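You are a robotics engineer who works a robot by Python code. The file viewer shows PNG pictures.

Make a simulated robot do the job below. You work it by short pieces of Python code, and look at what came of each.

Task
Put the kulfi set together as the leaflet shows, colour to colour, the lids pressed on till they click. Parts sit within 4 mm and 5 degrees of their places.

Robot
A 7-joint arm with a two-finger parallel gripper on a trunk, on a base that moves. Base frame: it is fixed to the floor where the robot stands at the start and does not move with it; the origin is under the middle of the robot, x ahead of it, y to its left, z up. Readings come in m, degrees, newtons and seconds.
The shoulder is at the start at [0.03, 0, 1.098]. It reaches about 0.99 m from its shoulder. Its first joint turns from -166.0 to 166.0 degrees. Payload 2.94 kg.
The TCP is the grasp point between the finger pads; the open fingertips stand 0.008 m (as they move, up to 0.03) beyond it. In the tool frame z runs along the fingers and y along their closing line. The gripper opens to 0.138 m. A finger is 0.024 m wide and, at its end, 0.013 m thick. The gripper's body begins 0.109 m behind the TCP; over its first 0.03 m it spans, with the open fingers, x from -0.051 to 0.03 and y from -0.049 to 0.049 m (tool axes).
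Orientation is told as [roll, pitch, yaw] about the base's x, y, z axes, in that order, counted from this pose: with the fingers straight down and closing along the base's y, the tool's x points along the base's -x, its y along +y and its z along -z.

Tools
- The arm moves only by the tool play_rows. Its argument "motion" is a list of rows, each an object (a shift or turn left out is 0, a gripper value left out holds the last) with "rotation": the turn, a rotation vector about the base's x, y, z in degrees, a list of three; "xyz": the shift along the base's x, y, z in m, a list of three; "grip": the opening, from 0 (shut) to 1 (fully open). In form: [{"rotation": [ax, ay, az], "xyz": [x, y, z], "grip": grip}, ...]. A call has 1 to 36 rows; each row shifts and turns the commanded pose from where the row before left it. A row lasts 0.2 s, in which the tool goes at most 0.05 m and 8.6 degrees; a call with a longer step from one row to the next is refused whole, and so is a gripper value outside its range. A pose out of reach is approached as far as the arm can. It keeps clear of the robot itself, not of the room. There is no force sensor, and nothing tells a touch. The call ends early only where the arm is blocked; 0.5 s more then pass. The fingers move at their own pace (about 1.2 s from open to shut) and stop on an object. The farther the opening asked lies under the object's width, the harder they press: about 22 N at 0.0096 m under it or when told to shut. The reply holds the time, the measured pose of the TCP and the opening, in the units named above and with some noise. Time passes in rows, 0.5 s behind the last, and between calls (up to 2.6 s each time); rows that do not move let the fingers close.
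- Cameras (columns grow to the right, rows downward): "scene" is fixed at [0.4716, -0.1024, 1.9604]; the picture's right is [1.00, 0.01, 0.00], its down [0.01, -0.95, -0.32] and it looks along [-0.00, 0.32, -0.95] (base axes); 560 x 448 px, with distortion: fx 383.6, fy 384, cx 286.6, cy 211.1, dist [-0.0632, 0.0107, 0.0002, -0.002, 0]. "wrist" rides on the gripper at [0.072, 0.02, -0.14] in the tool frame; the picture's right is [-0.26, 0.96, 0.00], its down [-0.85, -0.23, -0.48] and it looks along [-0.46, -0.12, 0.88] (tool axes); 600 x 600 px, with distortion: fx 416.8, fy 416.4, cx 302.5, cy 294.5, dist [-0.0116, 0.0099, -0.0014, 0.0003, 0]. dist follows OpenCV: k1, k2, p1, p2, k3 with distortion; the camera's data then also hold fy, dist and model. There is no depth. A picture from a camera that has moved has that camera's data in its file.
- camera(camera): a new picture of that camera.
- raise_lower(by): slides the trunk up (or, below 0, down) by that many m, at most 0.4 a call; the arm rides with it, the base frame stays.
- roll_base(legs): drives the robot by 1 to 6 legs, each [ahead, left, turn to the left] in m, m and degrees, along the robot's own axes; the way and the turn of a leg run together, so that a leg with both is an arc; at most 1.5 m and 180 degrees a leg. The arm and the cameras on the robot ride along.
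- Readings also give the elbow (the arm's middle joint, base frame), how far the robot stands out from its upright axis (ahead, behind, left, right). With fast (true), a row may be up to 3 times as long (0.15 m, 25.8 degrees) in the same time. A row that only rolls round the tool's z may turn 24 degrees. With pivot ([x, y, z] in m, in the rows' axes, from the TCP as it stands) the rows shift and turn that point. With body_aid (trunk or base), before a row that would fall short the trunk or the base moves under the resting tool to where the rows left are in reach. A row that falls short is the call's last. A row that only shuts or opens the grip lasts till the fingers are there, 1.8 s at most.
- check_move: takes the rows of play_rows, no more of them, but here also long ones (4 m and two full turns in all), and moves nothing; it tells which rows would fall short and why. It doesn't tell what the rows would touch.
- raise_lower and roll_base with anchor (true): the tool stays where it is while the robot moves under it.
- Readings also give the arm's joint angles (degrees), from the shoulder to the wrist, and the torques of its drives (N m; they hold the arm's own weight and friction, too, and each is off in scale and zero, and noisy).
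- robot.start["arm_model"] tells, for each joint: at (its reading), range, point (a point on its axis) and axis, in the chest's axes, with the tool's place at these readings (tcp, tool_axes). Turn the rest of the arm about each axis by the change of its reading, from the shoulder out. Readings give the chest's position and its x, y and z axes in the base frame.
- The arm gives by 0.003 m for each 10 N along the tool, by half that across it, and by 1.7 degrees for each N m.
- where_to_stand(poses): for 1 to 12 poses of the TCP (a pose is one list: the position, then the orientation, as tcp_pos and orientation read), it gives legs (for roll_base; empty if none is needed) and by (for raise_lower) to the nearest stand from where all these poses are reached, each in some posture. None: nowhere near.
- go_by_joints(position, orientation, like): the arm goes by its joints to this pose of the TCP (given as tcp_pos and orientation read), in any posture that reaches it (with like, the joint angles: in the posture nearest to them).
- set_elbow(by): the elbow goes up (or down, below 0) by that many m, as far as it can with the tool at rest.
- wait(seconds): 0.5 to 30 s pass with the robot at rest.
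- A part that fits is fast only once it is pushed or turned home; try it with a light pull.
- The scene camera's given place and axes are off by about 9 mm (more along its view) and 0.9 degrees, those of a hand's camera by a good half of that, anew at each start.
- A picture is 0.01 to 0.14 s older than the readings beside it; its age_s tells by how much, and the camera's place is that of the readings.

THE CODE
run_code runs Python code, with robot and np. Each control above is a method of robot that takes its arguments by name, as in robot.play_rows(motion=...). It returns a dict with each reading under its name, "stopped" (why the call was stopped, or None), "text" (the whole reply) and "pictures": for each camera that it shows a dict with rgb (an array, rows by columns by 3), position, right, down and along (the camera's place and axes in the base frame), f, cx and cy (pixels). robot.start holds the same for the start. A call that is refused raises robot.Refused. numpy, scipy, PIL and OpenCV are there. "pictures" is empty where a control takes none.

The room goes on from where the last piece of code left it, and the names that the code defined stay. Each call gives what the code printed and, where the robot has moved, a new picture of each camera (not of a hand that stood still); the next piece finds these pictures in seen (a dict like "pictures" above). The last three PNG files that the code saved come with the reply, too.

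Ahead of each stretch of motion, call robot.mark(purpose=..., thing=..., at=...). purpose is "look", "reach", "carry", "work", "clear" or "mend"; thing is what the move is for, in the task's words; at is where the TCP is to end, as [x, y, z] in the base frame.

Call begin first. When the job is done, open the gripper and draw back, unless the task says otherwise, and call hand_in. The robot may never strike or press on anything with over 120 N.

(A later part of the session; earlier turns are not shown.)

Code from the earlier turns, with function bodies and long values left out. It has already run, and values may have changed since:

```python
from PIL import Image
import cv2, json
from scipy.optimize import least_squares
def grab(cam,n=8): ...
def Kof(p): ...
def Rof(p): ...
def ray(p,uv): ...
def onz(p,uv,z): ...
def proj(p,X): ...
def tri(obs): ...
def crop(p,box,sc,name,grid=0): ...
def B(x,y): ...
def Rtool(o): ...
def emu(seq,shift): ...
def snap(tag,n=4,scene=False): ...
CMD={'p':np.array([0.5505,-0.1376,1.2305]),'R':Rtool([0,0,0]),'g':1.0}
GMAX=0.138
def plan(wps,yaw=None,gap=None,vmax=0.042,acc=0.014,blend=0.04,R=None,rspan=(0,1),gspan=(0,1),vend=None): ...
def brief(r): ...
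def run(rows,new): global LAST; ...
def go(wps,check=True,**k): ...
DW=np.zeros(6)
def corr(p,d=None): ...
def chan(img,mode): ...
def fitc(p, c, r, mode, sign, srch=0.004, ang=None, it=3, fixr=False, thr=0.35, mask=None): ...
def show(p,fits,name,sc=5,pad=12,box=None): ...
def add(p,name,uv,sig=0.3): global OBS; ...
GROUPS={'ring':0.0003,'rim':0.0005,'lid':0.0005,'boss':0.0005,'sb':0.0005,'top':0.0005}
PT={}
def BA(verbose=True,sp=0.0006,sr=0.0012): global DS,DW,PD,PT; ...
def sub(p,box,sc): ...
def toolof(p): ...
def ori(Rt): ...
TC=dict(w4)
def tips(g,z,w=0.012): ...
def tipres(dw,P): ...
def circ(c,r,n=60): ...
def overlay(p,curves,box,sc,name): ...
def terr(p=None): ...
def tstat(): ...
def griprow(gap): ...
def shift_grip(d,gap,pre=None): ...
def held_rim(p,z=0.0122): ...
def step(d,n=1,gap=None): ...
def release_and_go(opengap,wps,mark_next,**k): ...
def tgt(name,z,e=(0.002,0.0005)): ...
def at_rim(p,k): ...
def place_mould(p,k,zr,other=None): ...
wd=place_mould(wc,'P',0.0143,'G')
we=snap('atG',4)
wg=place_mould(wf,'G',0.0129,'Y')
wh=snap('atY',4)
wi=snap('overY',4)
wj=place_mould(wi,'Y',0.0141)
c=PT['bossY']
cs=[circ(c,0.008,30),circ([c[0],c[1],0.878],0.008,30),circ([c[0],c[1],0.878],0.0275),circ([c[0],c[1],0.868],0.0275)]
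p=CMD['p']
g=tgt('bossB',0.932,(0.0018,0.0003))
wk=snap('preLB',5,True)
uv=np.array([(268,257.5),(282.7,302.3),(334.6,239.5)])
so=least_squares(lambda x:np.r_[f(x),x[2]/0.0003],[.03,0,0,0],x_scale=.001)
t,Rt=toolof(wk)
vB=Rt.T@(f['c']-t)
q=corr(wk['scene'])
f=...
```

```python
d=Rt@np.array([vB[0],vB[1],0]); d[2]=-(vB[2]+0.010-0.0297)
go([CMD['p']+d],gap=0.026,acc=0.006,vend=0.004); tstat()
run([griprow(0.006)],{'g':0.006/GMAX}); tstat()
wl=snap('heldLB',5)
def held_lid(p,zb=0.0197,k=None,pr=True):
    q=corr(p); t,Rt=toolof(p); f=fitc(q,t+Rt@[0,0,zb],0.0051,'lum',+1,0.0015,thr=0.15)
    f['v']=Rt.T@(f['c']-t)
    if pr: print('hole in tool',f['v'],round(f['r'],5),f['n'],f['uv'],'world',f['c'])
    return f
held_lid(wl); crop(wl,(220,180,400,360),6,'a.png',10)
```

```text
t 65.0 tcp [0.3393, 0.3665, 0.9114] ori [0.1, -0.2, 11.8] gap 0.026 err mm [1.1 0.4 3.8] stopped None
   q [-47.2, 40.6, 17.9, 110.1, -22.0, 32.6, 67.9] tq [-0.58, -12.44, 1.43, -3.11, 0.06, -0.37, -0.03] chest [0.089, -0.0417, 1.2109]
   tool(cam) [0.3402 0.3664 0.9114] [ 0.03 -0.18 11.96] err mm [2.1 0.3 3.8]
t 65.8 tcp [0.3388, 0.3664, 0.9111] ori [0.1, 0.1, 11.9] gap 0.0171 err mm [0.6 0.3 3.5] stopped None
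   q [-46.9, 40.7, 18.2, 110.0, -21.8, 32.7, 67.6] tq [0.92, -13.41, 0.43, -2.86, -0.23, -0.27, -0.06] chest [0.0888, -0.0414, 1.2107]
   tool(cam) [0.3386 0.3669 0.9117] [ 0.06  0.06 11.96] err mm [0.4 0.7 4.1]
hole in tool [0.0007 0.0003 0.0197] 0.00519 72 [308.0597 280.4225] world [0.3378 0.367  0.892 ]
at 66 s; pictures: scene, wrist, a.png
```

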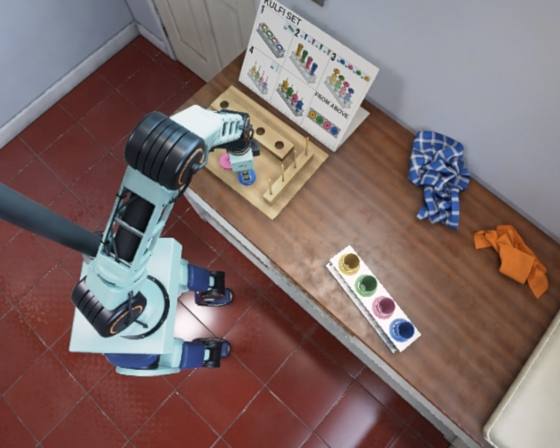

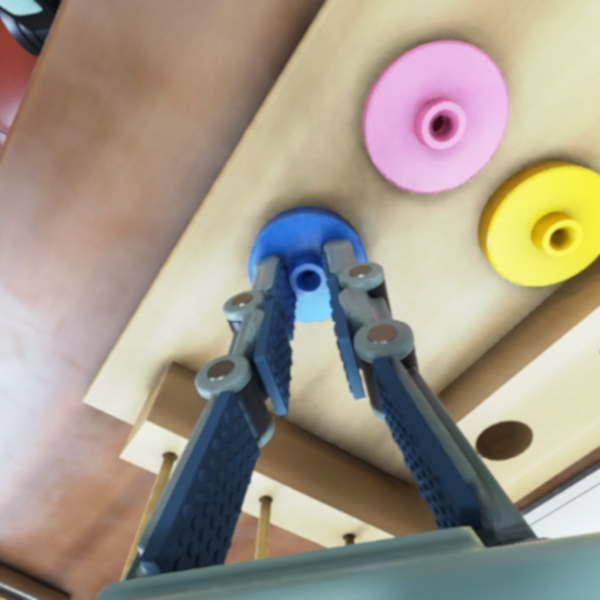

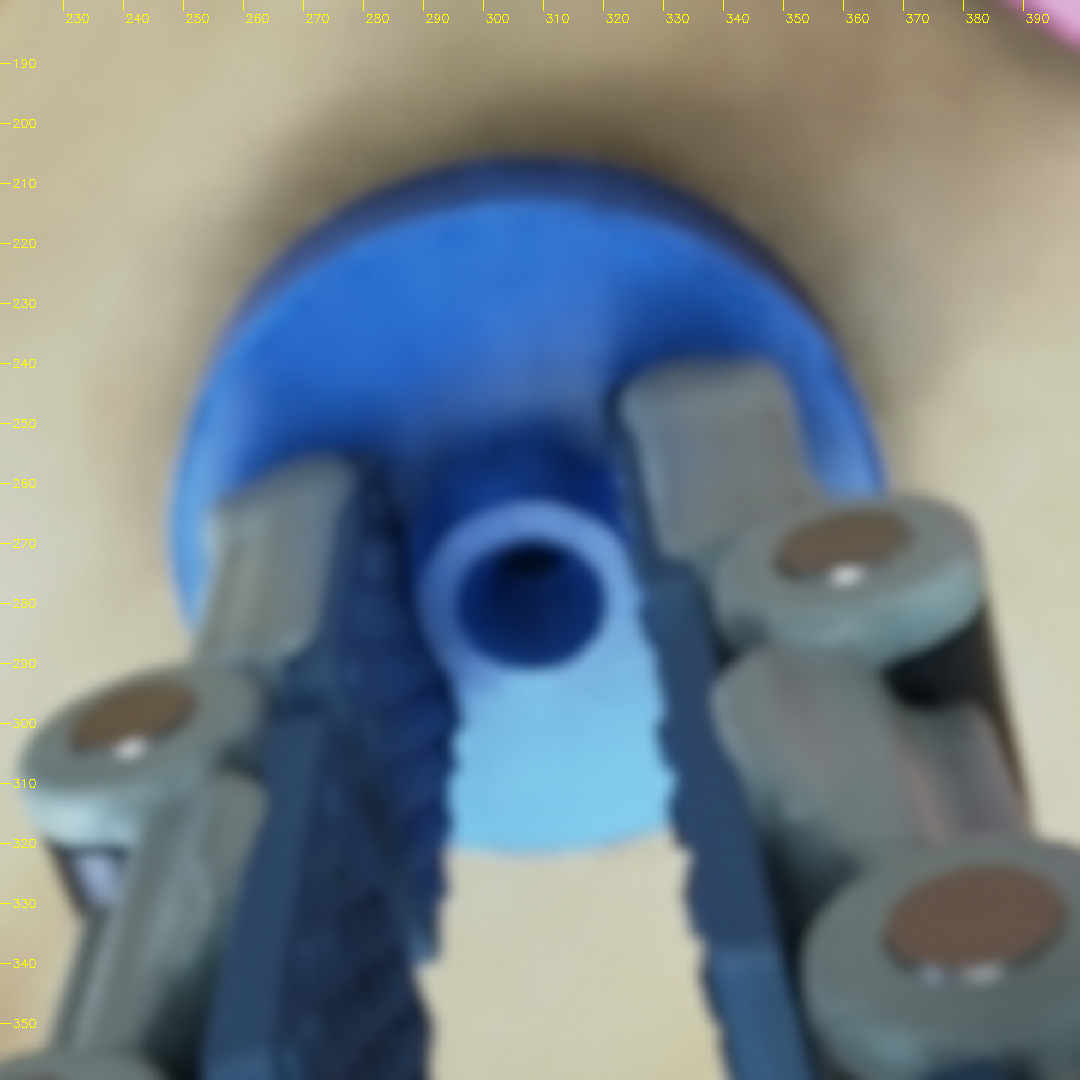

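```python
q=corr(wl)
for k in 'PY':
    f=fitc(q,PT['boss'+k],0.005,'lum',+1,0.0015); print(k,(f['c']-PT['boss'+k])*1000,f['r'],f['n']); add(wl,'boss'+k,f['uv'],0.6)
BA(False,sp=0.0007); print(PD[id(wl)]*1000, PT['bossB'])
t,Rt=toolof(wl); q=corr(wl,DW+PD[id(wl)])
f=fitc(q,PT['bossB'],0.005,'lum',+1,0.0015); print('B',(f['c']-PT['bossB'])*1000,f['r'])
Xc=Rof(q).T@(f['c']-q['position']); qq=corr(TC); print('boss top in tool',Rof(qq)@Xc+qq['position'])
# lid outline radius at assumed height, before and now
for p in (wk,wl):
    q=corr(p,DW+PD[id(p)]); c=PT['bossB']-[0,0,0.0105]
    m=lambda e:((e[:,1]<(232 if p is wk else 236))|((e[:,0]>(284 if p is wk else 298))&(e[:,0]<(340 if p is wk else 327))&(e[:,1]>285)))
    a=fitc(q,c,0.0275,'B',-1,0.003,mask=m); print(p['tag'],(a['c']-c)*1000,a['r'],a['n'],a['rms'])
c=f['c']; cs=[circ(c,0.008,30),circ(c-[0,0,0.0105],0.0275),circ(c-[0,0,0.0205],0.0275),circ(c-[0,0,0.0105],0.008,30)]
w=dict(wl); w=corr(w,PD[id(wl)])
overlay(w,cs,(220,180,400,360),6,'a.png')
```

```text
P [-0.6255 -0.8313  0.    ] 0.00432510896094632 59
Y [-1.3824  0.6348  0.    ] 0.005303886149015547 56
cost 21.3 DW mm [-2.4024 -4.7486 -2.5663] deg [-0.0607  0.0264  0.1104] sd [0.4652 0.4757 0.8398] [0.1185 0.1022 0.0891]
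DS [ 1.3116  5.3553 -7.0909] [-0.1708 -0.1217  0.2669]
[ 0.1278  0.5617  0.4086 -0.21   -0.4956  0.7778] [0.341  0.3669 0.8884]
B [-0.705  0.064  0.   ] 0.005296416235829125
boss top in tool [-0.0011 -0.0001  0.0232]
preLB [ 0.4021 -0.1322  0.    ] 0.027345935986867513 38 0.15041986204308067
heldLB [-0.2845  0.1303  0.    ] 0.0274307223782339 25 0.06089081218306901
at 66 s; pictures: a.png
```

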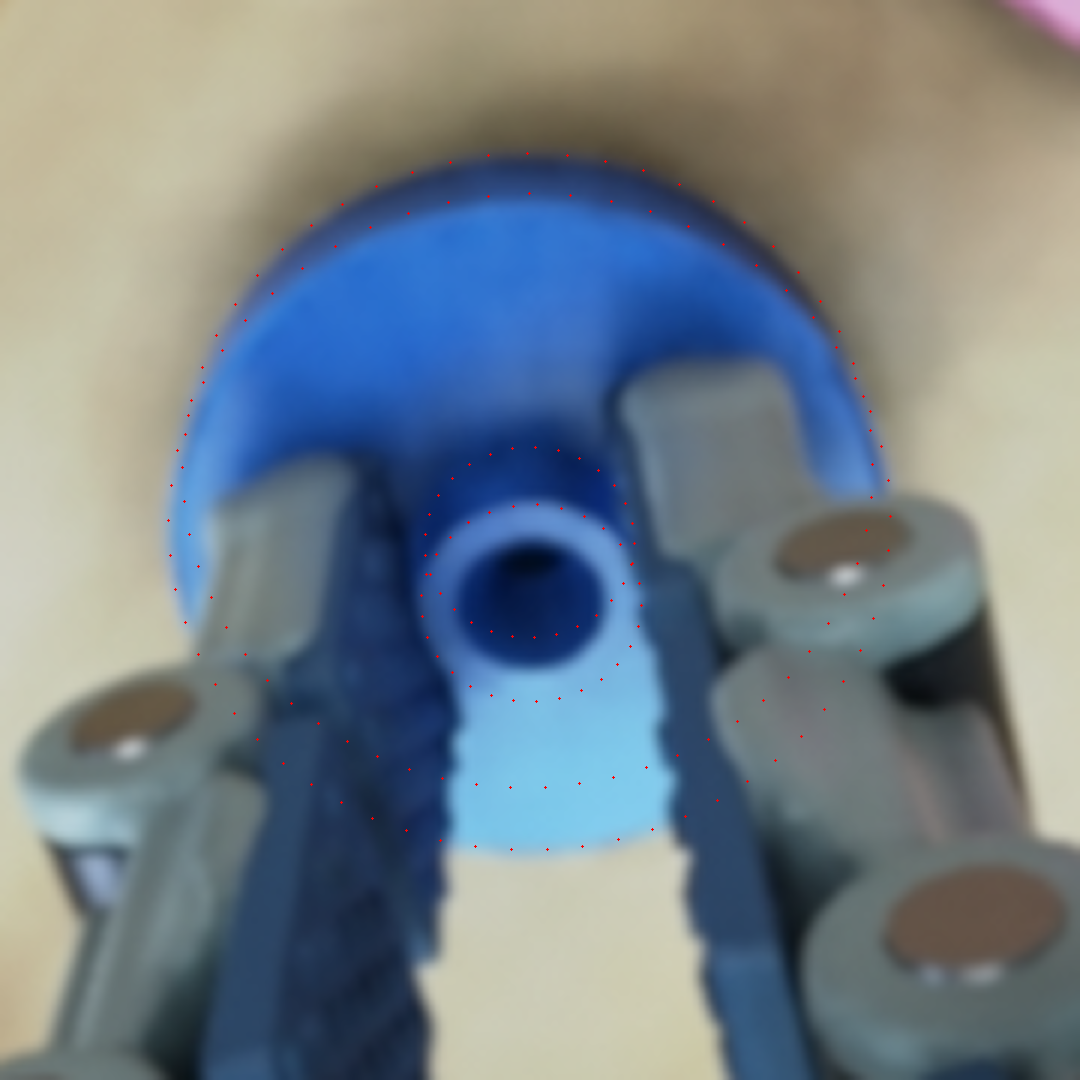

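```python
ZB=0.0232
rb=PT['ringB']; p=CMD['p']
robot.mark(purpose='carry',thing='blue lid',at=[rb[0],rb[1],1.008])
go([(p[0],p[1],1.095),(rb[0]-0.0028,rb[1]-0.0008,1.095),(rb[0]-0.0028,rb[1]-0.0008,1.065)],yaw=-20,blend=[0.055,0.05],rspan=(0.2,0.9)); t,Rt=tstat()
wm=snap('overMB',6); h=held_lid(wm,ZB)
crop(wm,(220,100,400,340),5,'a.png',10)
```

```text
t 70.8 tcp [0.7664, -0.0874, 1.0653] ori [-0.3, -0.2, -20.2] gap 0.0171 err mm [2.2 0.7 0.3] stopped None
   q [6.9, 51.8, 6.0, 55.0, -5.2, 73.3, 18.6] tq [0.95, -23.7, 0.8, -7.7, -0.12, 0.04, 0.0] chest [0.0895, -0.0409, 1.2074]
   tool(cam) [ 0.768  -0.0871  1.0655] [ -0.12  -0.28 -20.22] err mm [3.8 1.  0.5]
hole in tool [-0.0009 -0.0001  0.0232] 0.00544 56 [307.9959 280.0187] world [ 0.7689 -0.0875  1.0423]
at 71 s; pictures: scene, wrist, a.png
```

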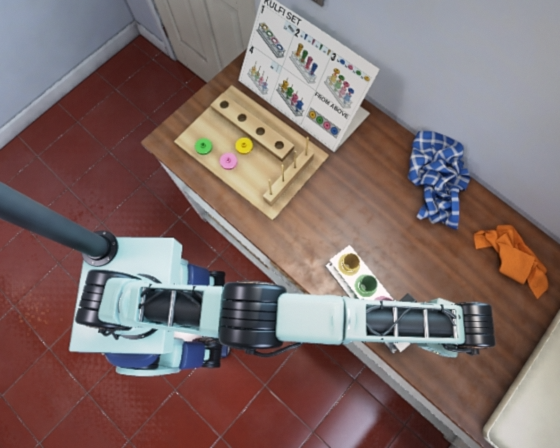

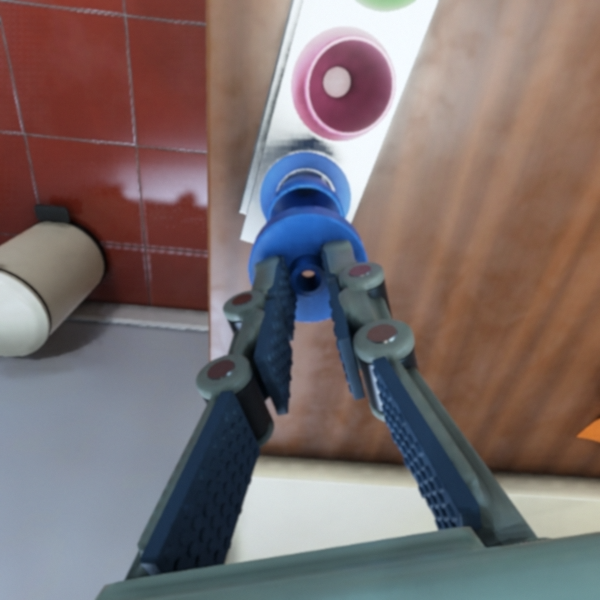

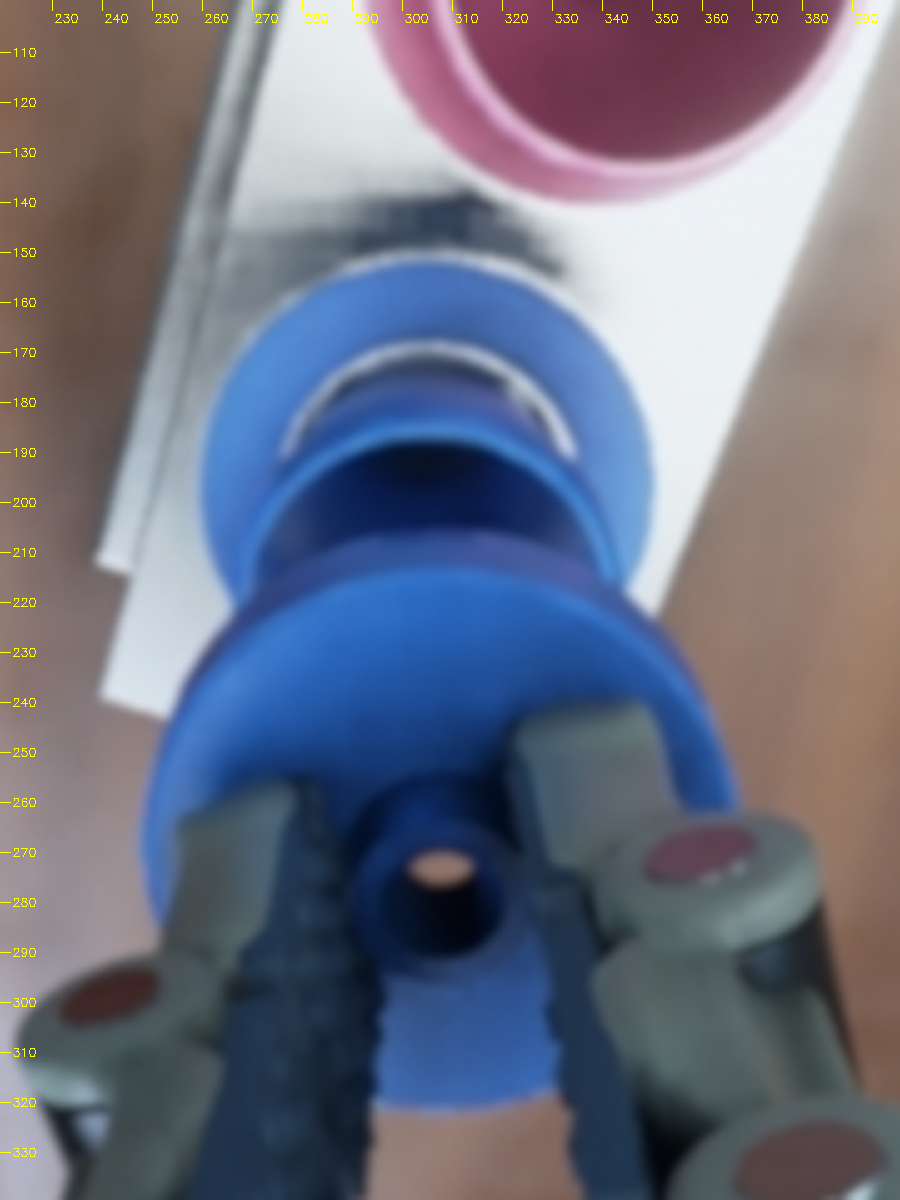

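```python
GROUPS['mou']=0.0005
for k in 'BPGY': PT.setdefault('mou'+k,PT['ring'+k]*[1,1,0]+[0,0,0.9715])
def addmou(p,k,mask=None,sig=0.6,fixr=False):
    f=fitc(corr(p),PT['mou'+k],0.0207,'lum',+1,0.003,mask=mask,fixr=fixr,thr=0.25); print(p['tag'],k,(f['c']-PT['ring'+k])[:2]*1000,round(f['r'],4),f['n'],round(f['rms'],2)); add(p,'mou'+k,f['uv'],sig); return f
a=addmou(wd,'B',lambda e:(e[:,0]>255)|(e[:,1]>425))
b=addmou(wg,'P',lambda e:(e[:,0]>255)|(e[:,1]>425)); c=addmou(wg,'B',lambda e:e[:,0]>228)
d=addmou(wj,'G',lambda e:(e[:,0]>255)|(e[:,1]>425)); e_=addmou(wj,'P',lambda e:e[:,0]>228)
f1=addmou(wm,'P'); f2=addmou(wm,'B',lambda e:(e[:,1]<213)&((e[:,1]<203)|(np.abs(e[:,0]-306)>25)),fixr=True)
f3=fitc(corr(wm),PT['ringB'],0.0308,'B',-1,0.003,mask=lambda e:e[:,1]<212,fixr=True); add(wm,'ringB',f3['uv'],0.6); print('ring',f3['c'],f3['n'])
show(wm,[f1,f2,f3],'a.png'); show(wg,[b,c],'b.png')
BA(False,sp=0.0007)
for k in 'BPGY': print(k,PT['mou'+k],PT['ring'+k])
def lid_offset(p,k):
    q=corr(p); t,Rt=toolof(p)
    f=fitc(q,PT['mou'+k],0.0207,'lum',+1,0.003,mask=lambda e:(e[:,1]<213)&((e[:,1]<203)|(np.abs(e[:,0]-306)>25)),fixr=True,thr=0.25)
    lid=t+Rt@(VL+[0,0,0.018]); print('rim',f['c'],f['n'],round(f['rms'],2),'lid',lid,'offset mm',(f['c']-lid)*1000,'tilt',ori(Rt)); return f['c']-lid,f
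VL=np.array([-0.0010,-0.0001,ZB])
off,f=lid_offset(wm,'B')
```

```text
inP B [ 1.6057 -1.4315] 0.0206 48 0.07
inG P [-0.6173  0.8398] 0.0205 48 0.05
inG B [ 1.0039 -0.7724] 0.0203 37 0.05
inY G [-1.2699  0.7992] 0.0203 49 0.07
inY P [-1.6144  2.3357] 0.02 39 0.08
overMB P [-1.453   1.6058] 0.0207 72 0.04
overMB B [-0.0317 -0.0674] 0.0207 29 0.05
ring [ 0.7664 -0.0867  0.925 ] 43
cost 22.5 DW mm [-2.401  -4.788  -2.5355] deg [-0.0751  0.0318  0.1126] sd [0.462  0.468  0.8395] [0.1151 0.101  0.0851]
DS [ 1.3308  5.3886 -6.9056] [-0.1663 -0.122   0.2639]
B [ 0.7676 -0.0878  0.9714] [ 0.767  -0.0871  0.925 ]
P [ 0.723  -0.0285  0.9714] [ 0.7239 -0.0297  0.925 ]
G [0.68   0.0281 0.9714] [0.6809 0.0281 0.925 ]
Y [0.6378 0.0857 0.9715] [0.6377 0.0858 0.925 ]
rim [ 0.767  -0.0873  0.9714] 29 0.05 lid [ 0.7691 -0.0877  1.0243] offset mm [ -2.0222   0.3204 -52.8587] tilt [ -0.1171  -0.2838 -20.219 ]
at 71 s; pictures: a.png, b.png
```

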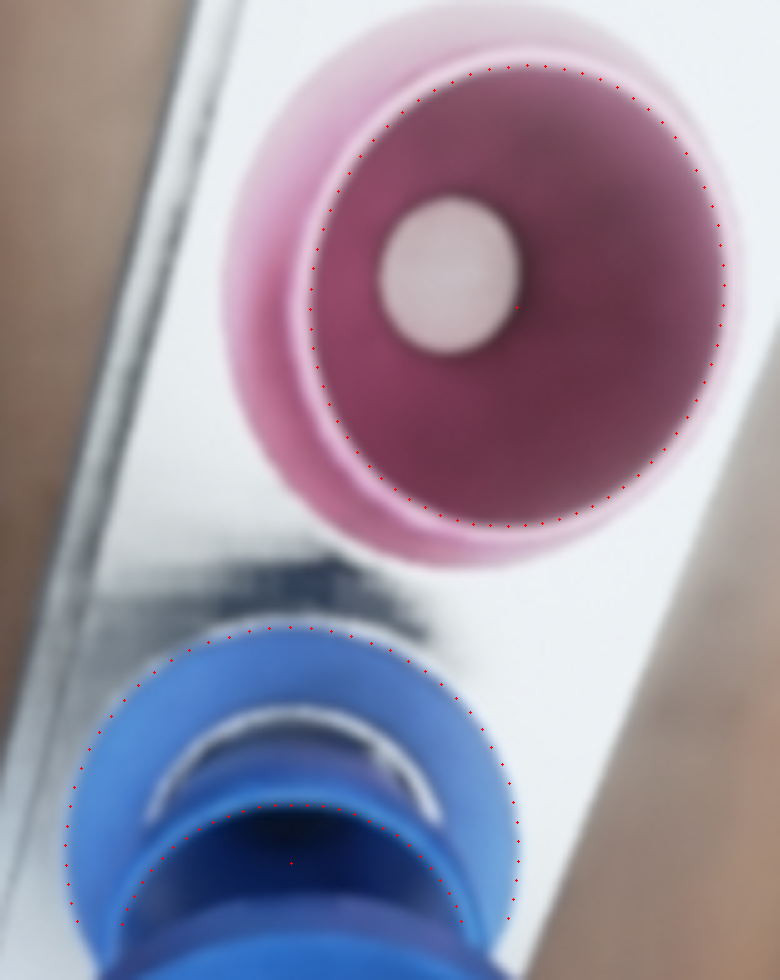

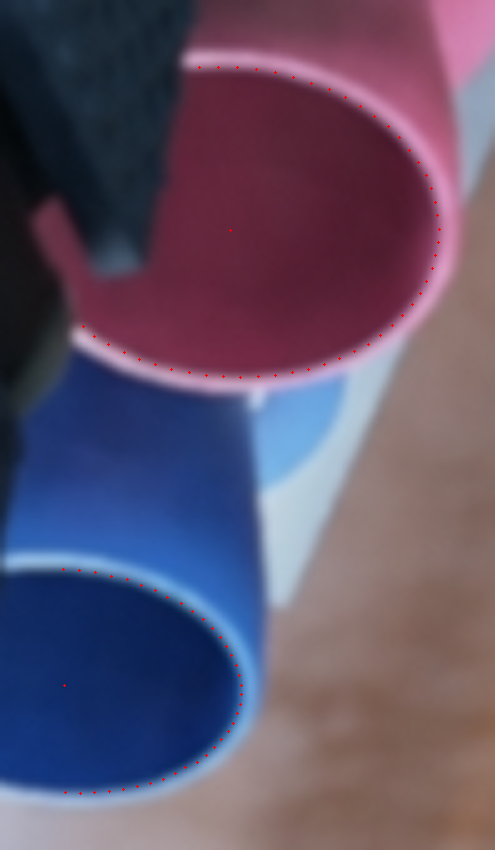

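```python
P=CMD['p']+[off[0],off[1],0]
go([(P[0],P[1],1.04),(P[0],P[1],1.010)],acc=0.008,vend=0.003,blend=0.015); t,Rt=tstat()
wn=snap('onMB',5)
def ringrel(p,k,pr=True):
    # lid's centre against the ring seen in the same picture, and ring radius as a depth check
    q=corr(p); t,Rt=toolof(p)
    f=fitc(q,PT['ring'+k],0.0308,k,-1,0.003,mask=lambda e:e[:,1]<215,fixr=True)
    lid=t+Rt@(VL+[0,0,0.0105])
    if pr: print('ring seen',f['c'],f['n'],round(f['rms'],2),'lidtop',lid,'lid-ring mm',(lid-f['c'])*1000,' mould-ring',(PT['mou'+k]-PT['ring'+k])*1000)
    return f
ringrel(wn,'B'); held_lid(wn,ZB)
f=fitc(corr(wn),PT['mouP'],0.0207,'lum',+1,0.003); print((f['c']-PT['mouP'])*1000,f['r'])
crop(wn,(220,140,400,340),5,'a.png',10)
```

```text
t 72.5 tcp [0.7618, -0.0865, 1.01] ori [-0.3, -0.2, -20.2] gap 0.0171 err mm [-0.4  1.2  0. ] stopped None
   q [6.9, 54.0, 5.6, 60.1, -5.3, 66.0, 18.8] tq [0.76, -23.3, 0.49, -7.39, -0.05, -0.01, -0.02] chest [0.0897, -0.0409, 1.2074]
   tool(cam) [ 0.7641 -0.087   1.0101] [ -0.17  -0.27 -20.18] err mm [1.9 0.7 0.1]
ring seen [ 0.7665 -0.0867  0.925 ] 29 0.11 lidtop [ 0.7651 -0.0876  0.9764] lid-ring mm [-1.3715 -0.9356 51.3665]  mould-ring [ 0.5894 -0.6318 46.3887]
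hole in tool [-0.001  -0.0001  0.0232] 0.00537 66 [307.9709 280.2983] world [ 0.7651 -0.0875  0.9869]
[-0.3136  0.1456  0.    ] 0.02073600090976986
at 72 s; pictures: scene, wrist, a.png
```

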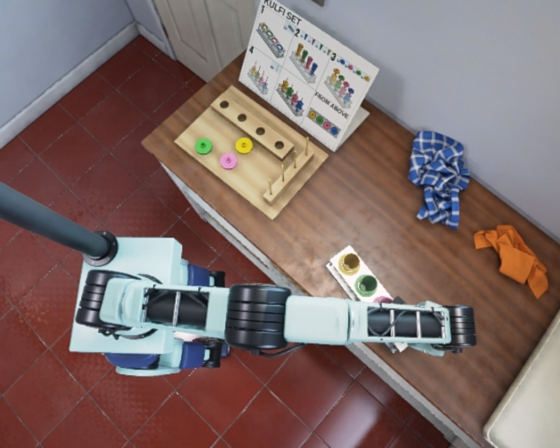

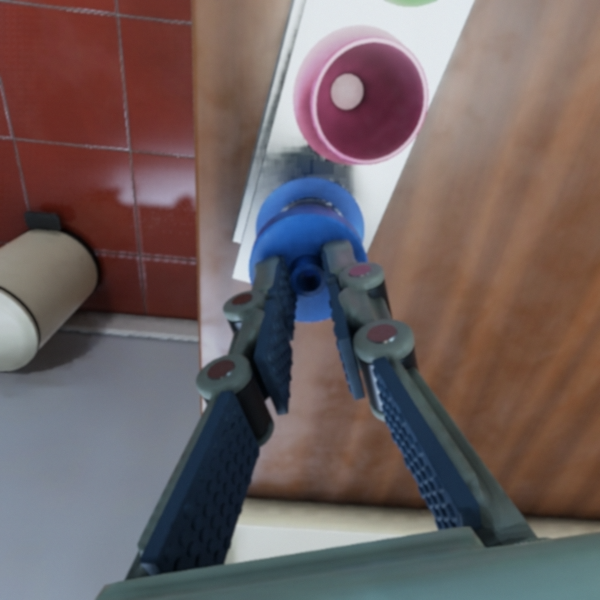

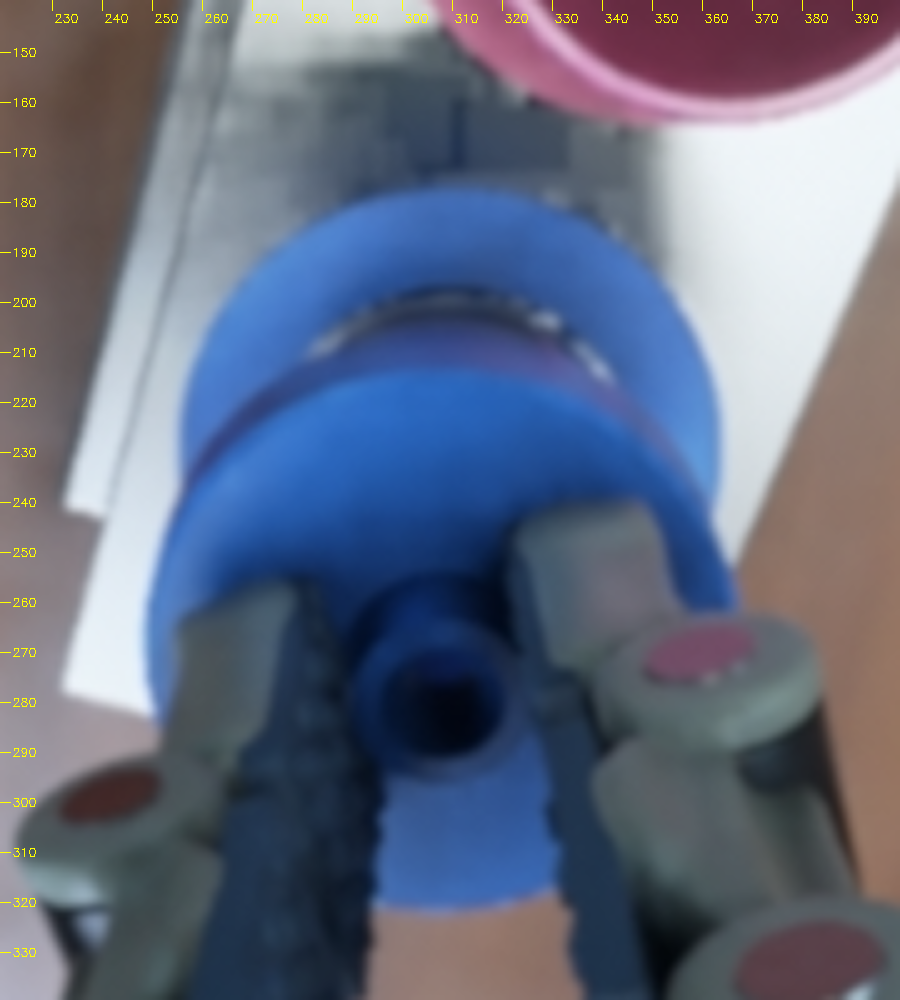

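```python
robot.mark(purpose='work',thing='blue lid: press on till it clicks',at=[0.765,-0.087,1.005])
rows=[{'xyz':[0.0018,0.0002,-0.0005]},{'xyz':[0,0,-0.0015]},{'xyz':[0,0,-0.002]},{'xyz':[0,0,-0.003]},{'xyz':[0,0,-0.002]}]
run(rows,{'p':CMD['p']+np.sum([r['xyz'] for r in rows],0)}); tstat()
wo=snap('pressB',5); ringrel(wo,'B'); held_lid(wo,ZB)
f=fitc(corr(wo),PT['mouP'],0.0207,'lum',+1,0.003); print((f['c']-PT['mouP'])*1000,f['r'])
crop(wo,(220,140,400,340),5,'a.png',10)
```

```text
t 73.6 tcp [0.7651, -0.0859, 1.0068] ori [-0.2, -0.3, -20.2] gap 0.0171 err mm [1.1 1.6 5.8] stopped None
   q [6.8, 54.7, 5.6, 59.5, -5.2, 65.8, 18.7] tq [0.59, -20.08, 0.15, -5.18, -0.14, -0.21, -0.01] chest [0.089, -0.0408, 1.2075]
   tool(cam) [ 0.7664 -0.0879  1.0065] [ -0.1   -0.36 -20.29] err mm [ 2.4 -0.3  5.5]
ring seen [ 0.7669 -0.0877  0.925 ] 29 0.11 lidtop [ 0.7675 -0.0884  0.9728] lid-ring mm [ 0.6719 -0.7055 47.7624]  mould-ring [ 0.5894 -0.6318 46.3887]
hole in tool [-0.001  -0.0001  0.0232] 0.00537 66 [308.0138 280.315 ] world [ 0.7675 -0.0884  0.9833]
[ 0.2034 -0.7857  0.    ] 0.020795942219021417
at 74 s; pictures: scene, wrist, a.png
```

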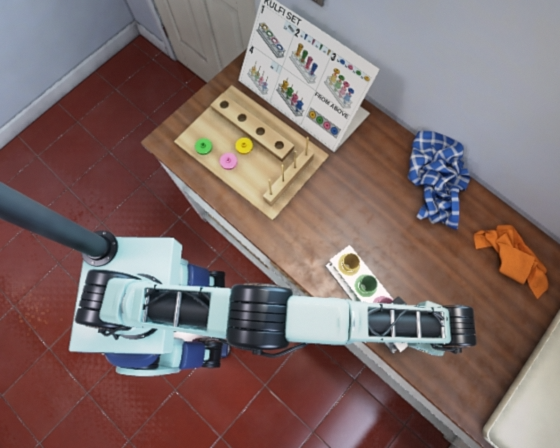

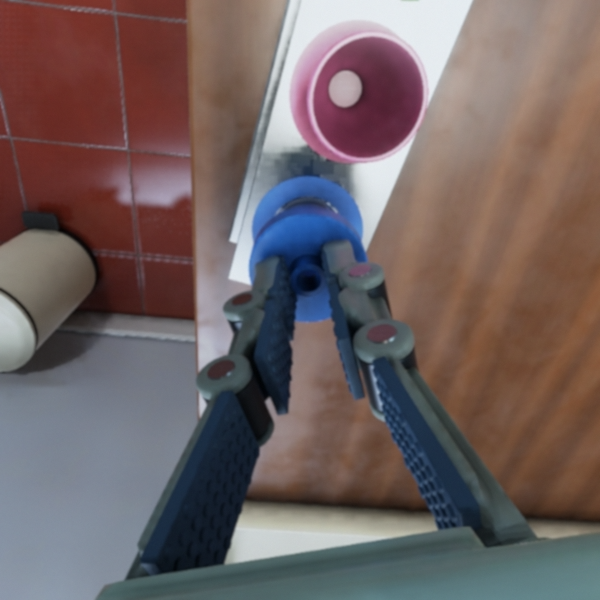

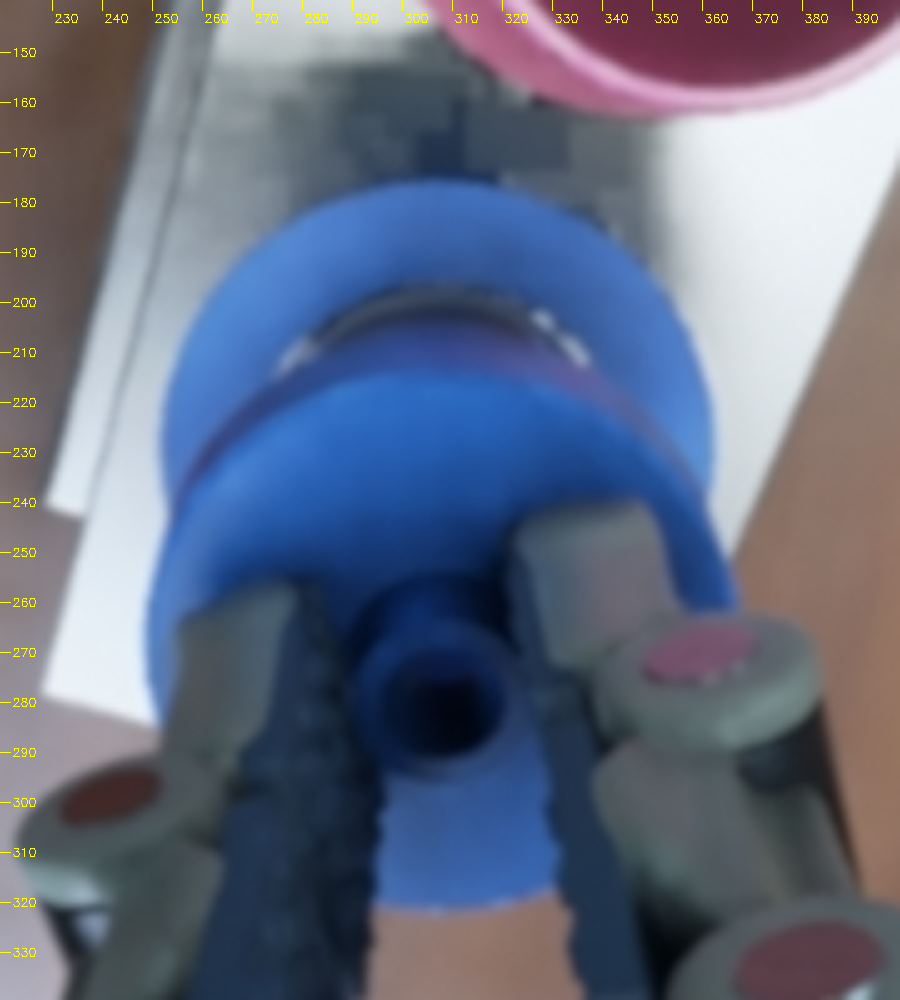

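```python
step([0,0,-0.007],3); tstat()
wp=snap('pressB2',5); ringrel(wp,'B'); held_lid(wp,ZB)
f=fitc(corr(wp),PT['mouP'],0.0207,'lum',+1,0.003); print((f['c']-PT['mouP'])*1000,f['r'])
```

```text
t 74.4 tcp [0.7655, -0.0867, 1.0056] ori [-0.1, -0.6, -20.2] gap 0.0171 err mm [ 1.5  0.8 11.6] stopped None
   q [6.8, 55.0, 5.6, 59.2, -5.3, 65.6, 18.8] tq [0.18, -11.48, -0.05, -2.01, -0.11, -0.27, 0.0] chest [0.0866, -0.0405, 1.2095]
   tool(cam) [ 0.7676 -0.087   1.0053] [ -0.01  -0.74 -20.28] err mm [ 3.6  0.6 11.3]
ring seen [ 0.7675 -0.0866  0.925 ] 29 0.14 lidtop [ 0.7689 -0.0876  0.9717] lid-ring mm [ 1.4387 -0.967  46.6099]  mould-ring [ 0.5894 -0.6318 46.3887]
hole in tool [-0.001  -0.0001  0.0232] 0.00537 64 [308.0829 280.3894] world [ 0.7688 -0.0875  0.9821]
[0.7348 0.1072 0.    ] 0.02067551411632519
at 74 s; pictures: scene, wrist
```

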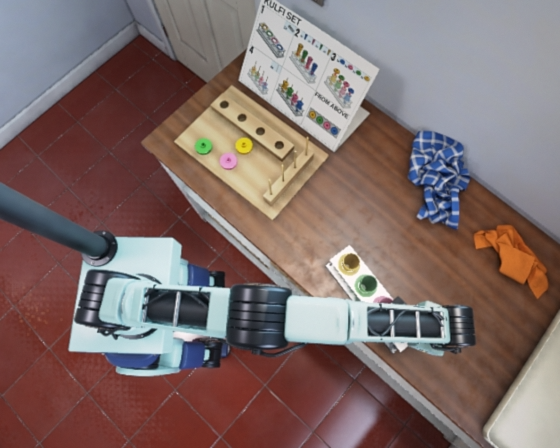

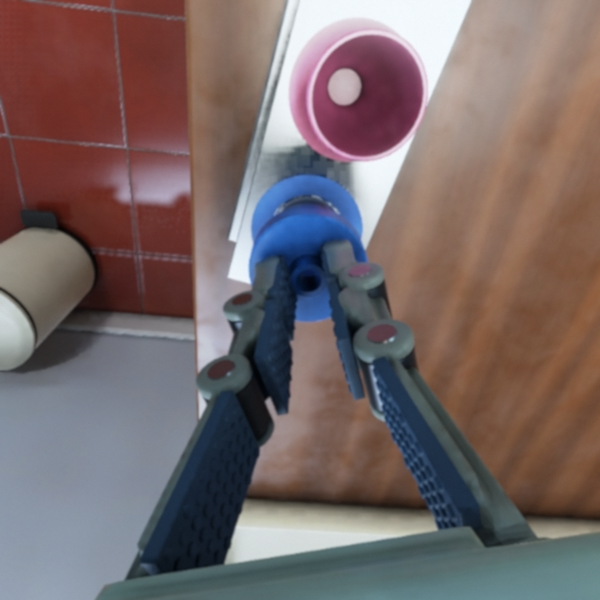

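```python
robot.mark(purpose='work',thing='blue lid: light pull to check the click',at=[0.765,-0.087,1.024])
go([CMD['p']+[0,0,1.024-CMD['p'][2]]],acc=0.006); t,Rt=tstat()
wq=snap('pullB',8); ringrel(wq,'B'); held_lid(wq,ZB)
def cone(top,ax,L=0.1): return [circ(top+ax*s,0.0228-0.118*s,50) for s in np.linspace(0,L,11)]
def sil(p,top,ax):
    q=corr(p); pts=proj(q,np.vstack(cone(top,ax))); return cv2.convexHull((pts*8).astype(np.int32))[:,0,:]/8.
def pullview(p,k,name='a.png'):
    t,Rt=toolof(p); x0,y0,x1,y1=250,160,365,235; sc=10
    im=cv2.resize(p['rgb'][y0:y1,x0:x1],None,fx=sc,fy=sc,interpolation=cv2.INTER_CUBIC); im=(255*(im/255.)**0.7).astype(np.uint8); im2=im.copy()
    for top,ax,col in ((t+Rt@(VL+[0,0,0.012]),Rt[:,2],(0,255,0)),(PT['mou'+k],np.array([0,0,-1.]),(255,0,0))):
        cv2.polylines(im2,[((sil(p,top,ax)-[x0,y0]+.5)*sc).astype(np.int32)],True,col,1)
    Image.fromarray(np.vstack([im,im2])).save(name)
pullview(wq,'B')
```

```text
t 75.7 tcp [0.7657, -0.0876, 1.0241] ori [-0.2, -0.1, -20.2] gap 0.0171 err mm [ 1.7 -0.1  0.1] stopped None
   q [6.8, 53.6, 5.5, 58.5, -5.1, 68.0, 18.6] tq [0.39, -24.2, 0.18, -7.45, -0.12, -0.06, 0.0] chest [0.0887, -0.0398, 1.2076]
   tool(cam) [ 0.7674 -0.089   1.0241] [ -0.21  -0.26 -20.31] err mm [ 3.4 -1.4  0.1]
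ring seen [ 0.7672 -0.0882  0.925 ] 33 0.16 lidtop [ 0.7684 -0.0896  0.9904] lid-ring mm [ 1.2062 -1.4115 65.3665]  mould-ring [ 0.5894 -0.6318 46.3887]
hole in tool [-0.0011 -0.0001  0.0232] 0.00533 64 [307.9255 280.421 ] world [ 0.7684 -0.0896  1.0009]
at 76 s; pictures: scene, wrist, a.png
```

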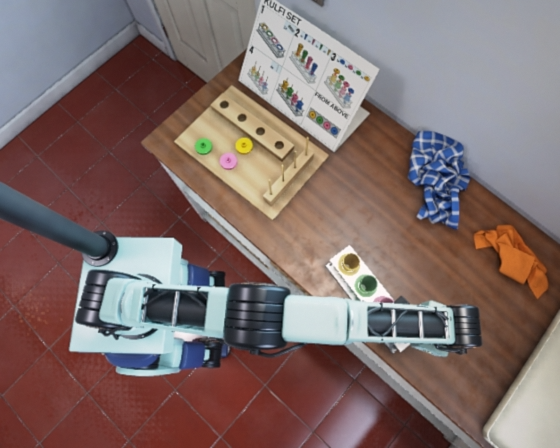

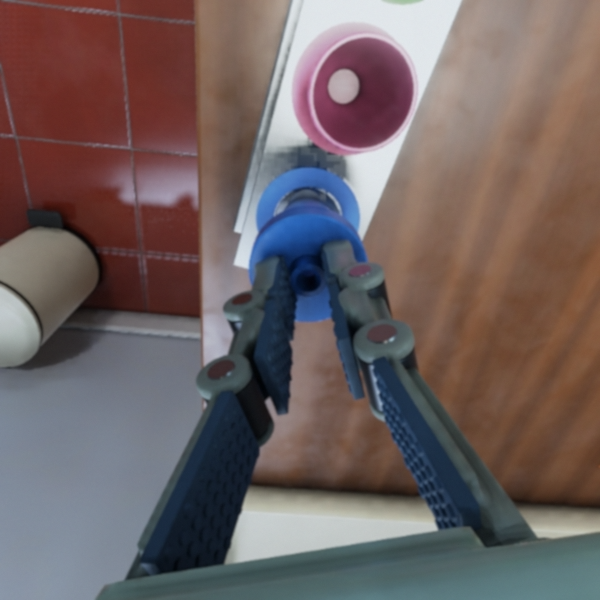

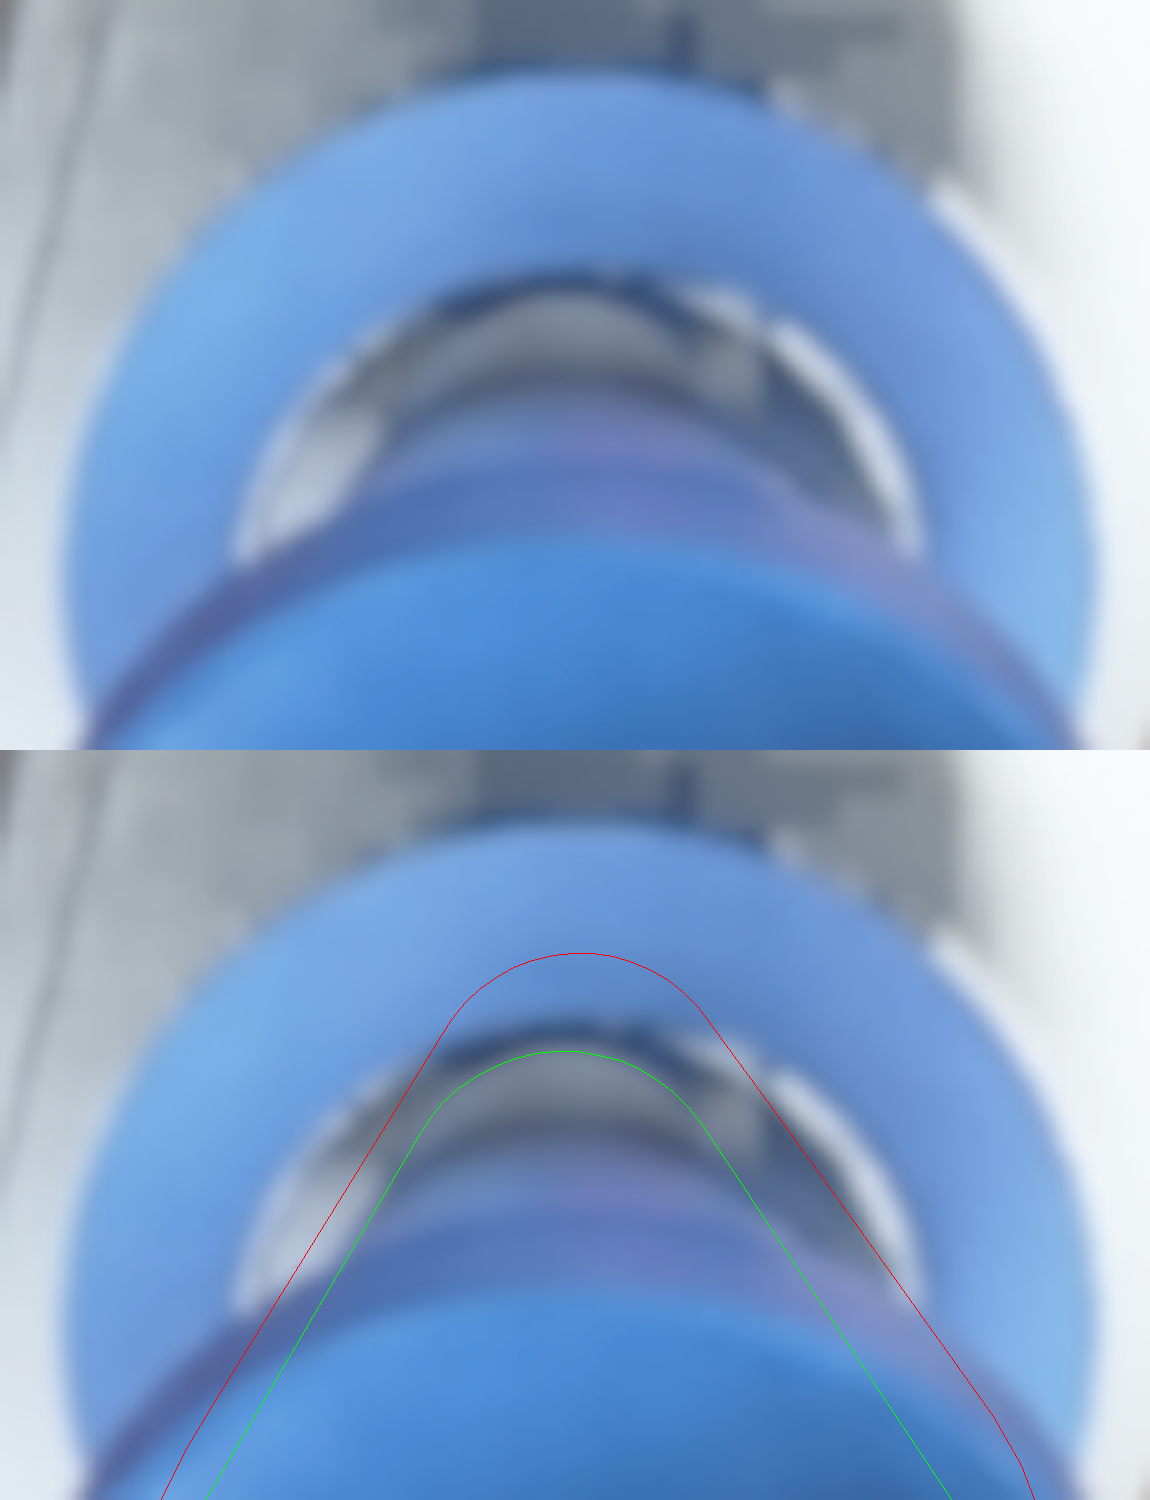

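```python
robot.mark(purpose='carry',thing='blue mould with lid, back on its seat',at=[0.765,-0.087,1.006])
go([CMD['p']+[0,0.001,1.0045-CMD['p'][2]]],acc=0.006,vend=0.003); tstat()
wr=snap('downB',3); ringrel(wr,'B')
```

```text
t 76.6 tcp [0.7651, -0.0883, 1.0059] ori [-0.2, -0.1, -20.2] gap 0.0171 err mm [ 1.1 -1.8  1.4] stopped None
   q [6.7, 54.7, 5.4, 59.3, -5.1, 66.0, 18.7] tq [1.59, -22.06, 0.22, -7.1, -0.17, 0.02, -0.07] chest [0.0886, -0.0397, 1.2076]
   tool(cam) [ 0.7673 -0.0873  1.006 ] [ -0.22  -0.33 -20.2 ] err mm [ 3.3 -0.8  1.5]
ring seen [ 0.767  -0.0875  0.925 ] 29 0.11 lidtop [ 0.7684 -0.088   0.9723] lid-ring mm [ 1.384  -0.4636 47.2622]  mould-ring [ 0.5894 -0.6318 46.3887]
at 77 s; pictures: scene, wrist
```

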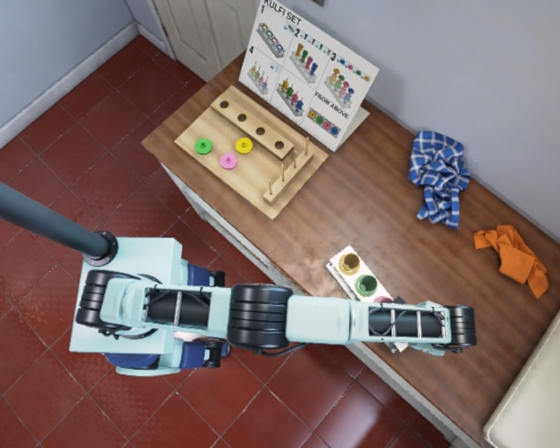

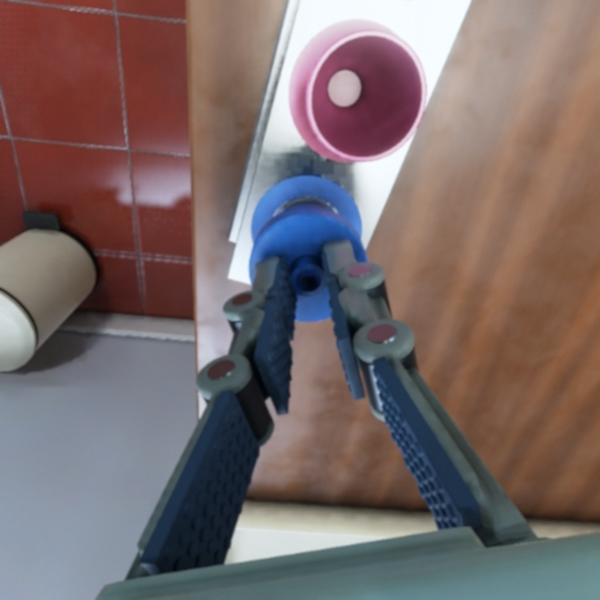

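```python
p=CMD['p']; g=tgt('bossP',0.9113,(0.002,0.0005))
release_and_go(0.028,[(p[0],p[1],1.085),(g[0],g[1],1.085),g],('blue lid','pink lid'),yaw=15,blend=[0.06,0.08],rspan=(0.1,0.8),vend=0.007); t,Rt=tstat()
ws_=snap('atLP',4)
def at_lid(p,k):
    f=fitc(corr(p),PT['boss'+k],0.0052,'lum',+1,0.0012); t,Rt=toolof(p); v=Rt.T@(f['c']-t); print('boss in tool',v,f['r'],f['n'],f['uv'],'vs map',(f['c']-PT['boss'+k])*1000); return v
v=at_lid(ws_,'P'); crop(ws_,(220,180,400,360),5,'a.png',10)
```

```text
t 77.2 tcp [0.7659, -0.0882, 1.0064] ori [0.0, -0.3, -20.1] gap 0.0275 err mm [ 1.9 -1.7  1.9] stopped None
   q [6.9, 54.7, 5.5, 59.4, -5.0, 65.9, 18.5] tq [0.12, -21.39, 0.07, -6.49, -0.15, -0.03, -0.02] chest [0.0883, -0.0398, 1.2076]
t 82.7 tcp [0.2799, 0.42, 0.9121] ori [-0.1, 0.0, 14.8] gap 0.0283 err mm [0.9 1.5 0.8] stopped None
   q [-55.4, 43.0, 19.7, 104.9, -23.0, 36.1, 74.2] tq [0.55, -18.36, 1.62, -4.6, -0.2, -0.15, -0.02] chest [0.0902, -0.0391, 1.2079]
   tool(cam) [0.2814 0.4185 0.9128] [-0.12  0.06 14.91] err mm [ 2.4 -0.   1.5]
boss in tool [0.0005 0.0007 0.0244] 0.005240947402502953 72 [308.8755 275.8097] vs map [-0.2679  0.01    0.    ]
at 83 s; pictures: scene, wrist, a.png
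```

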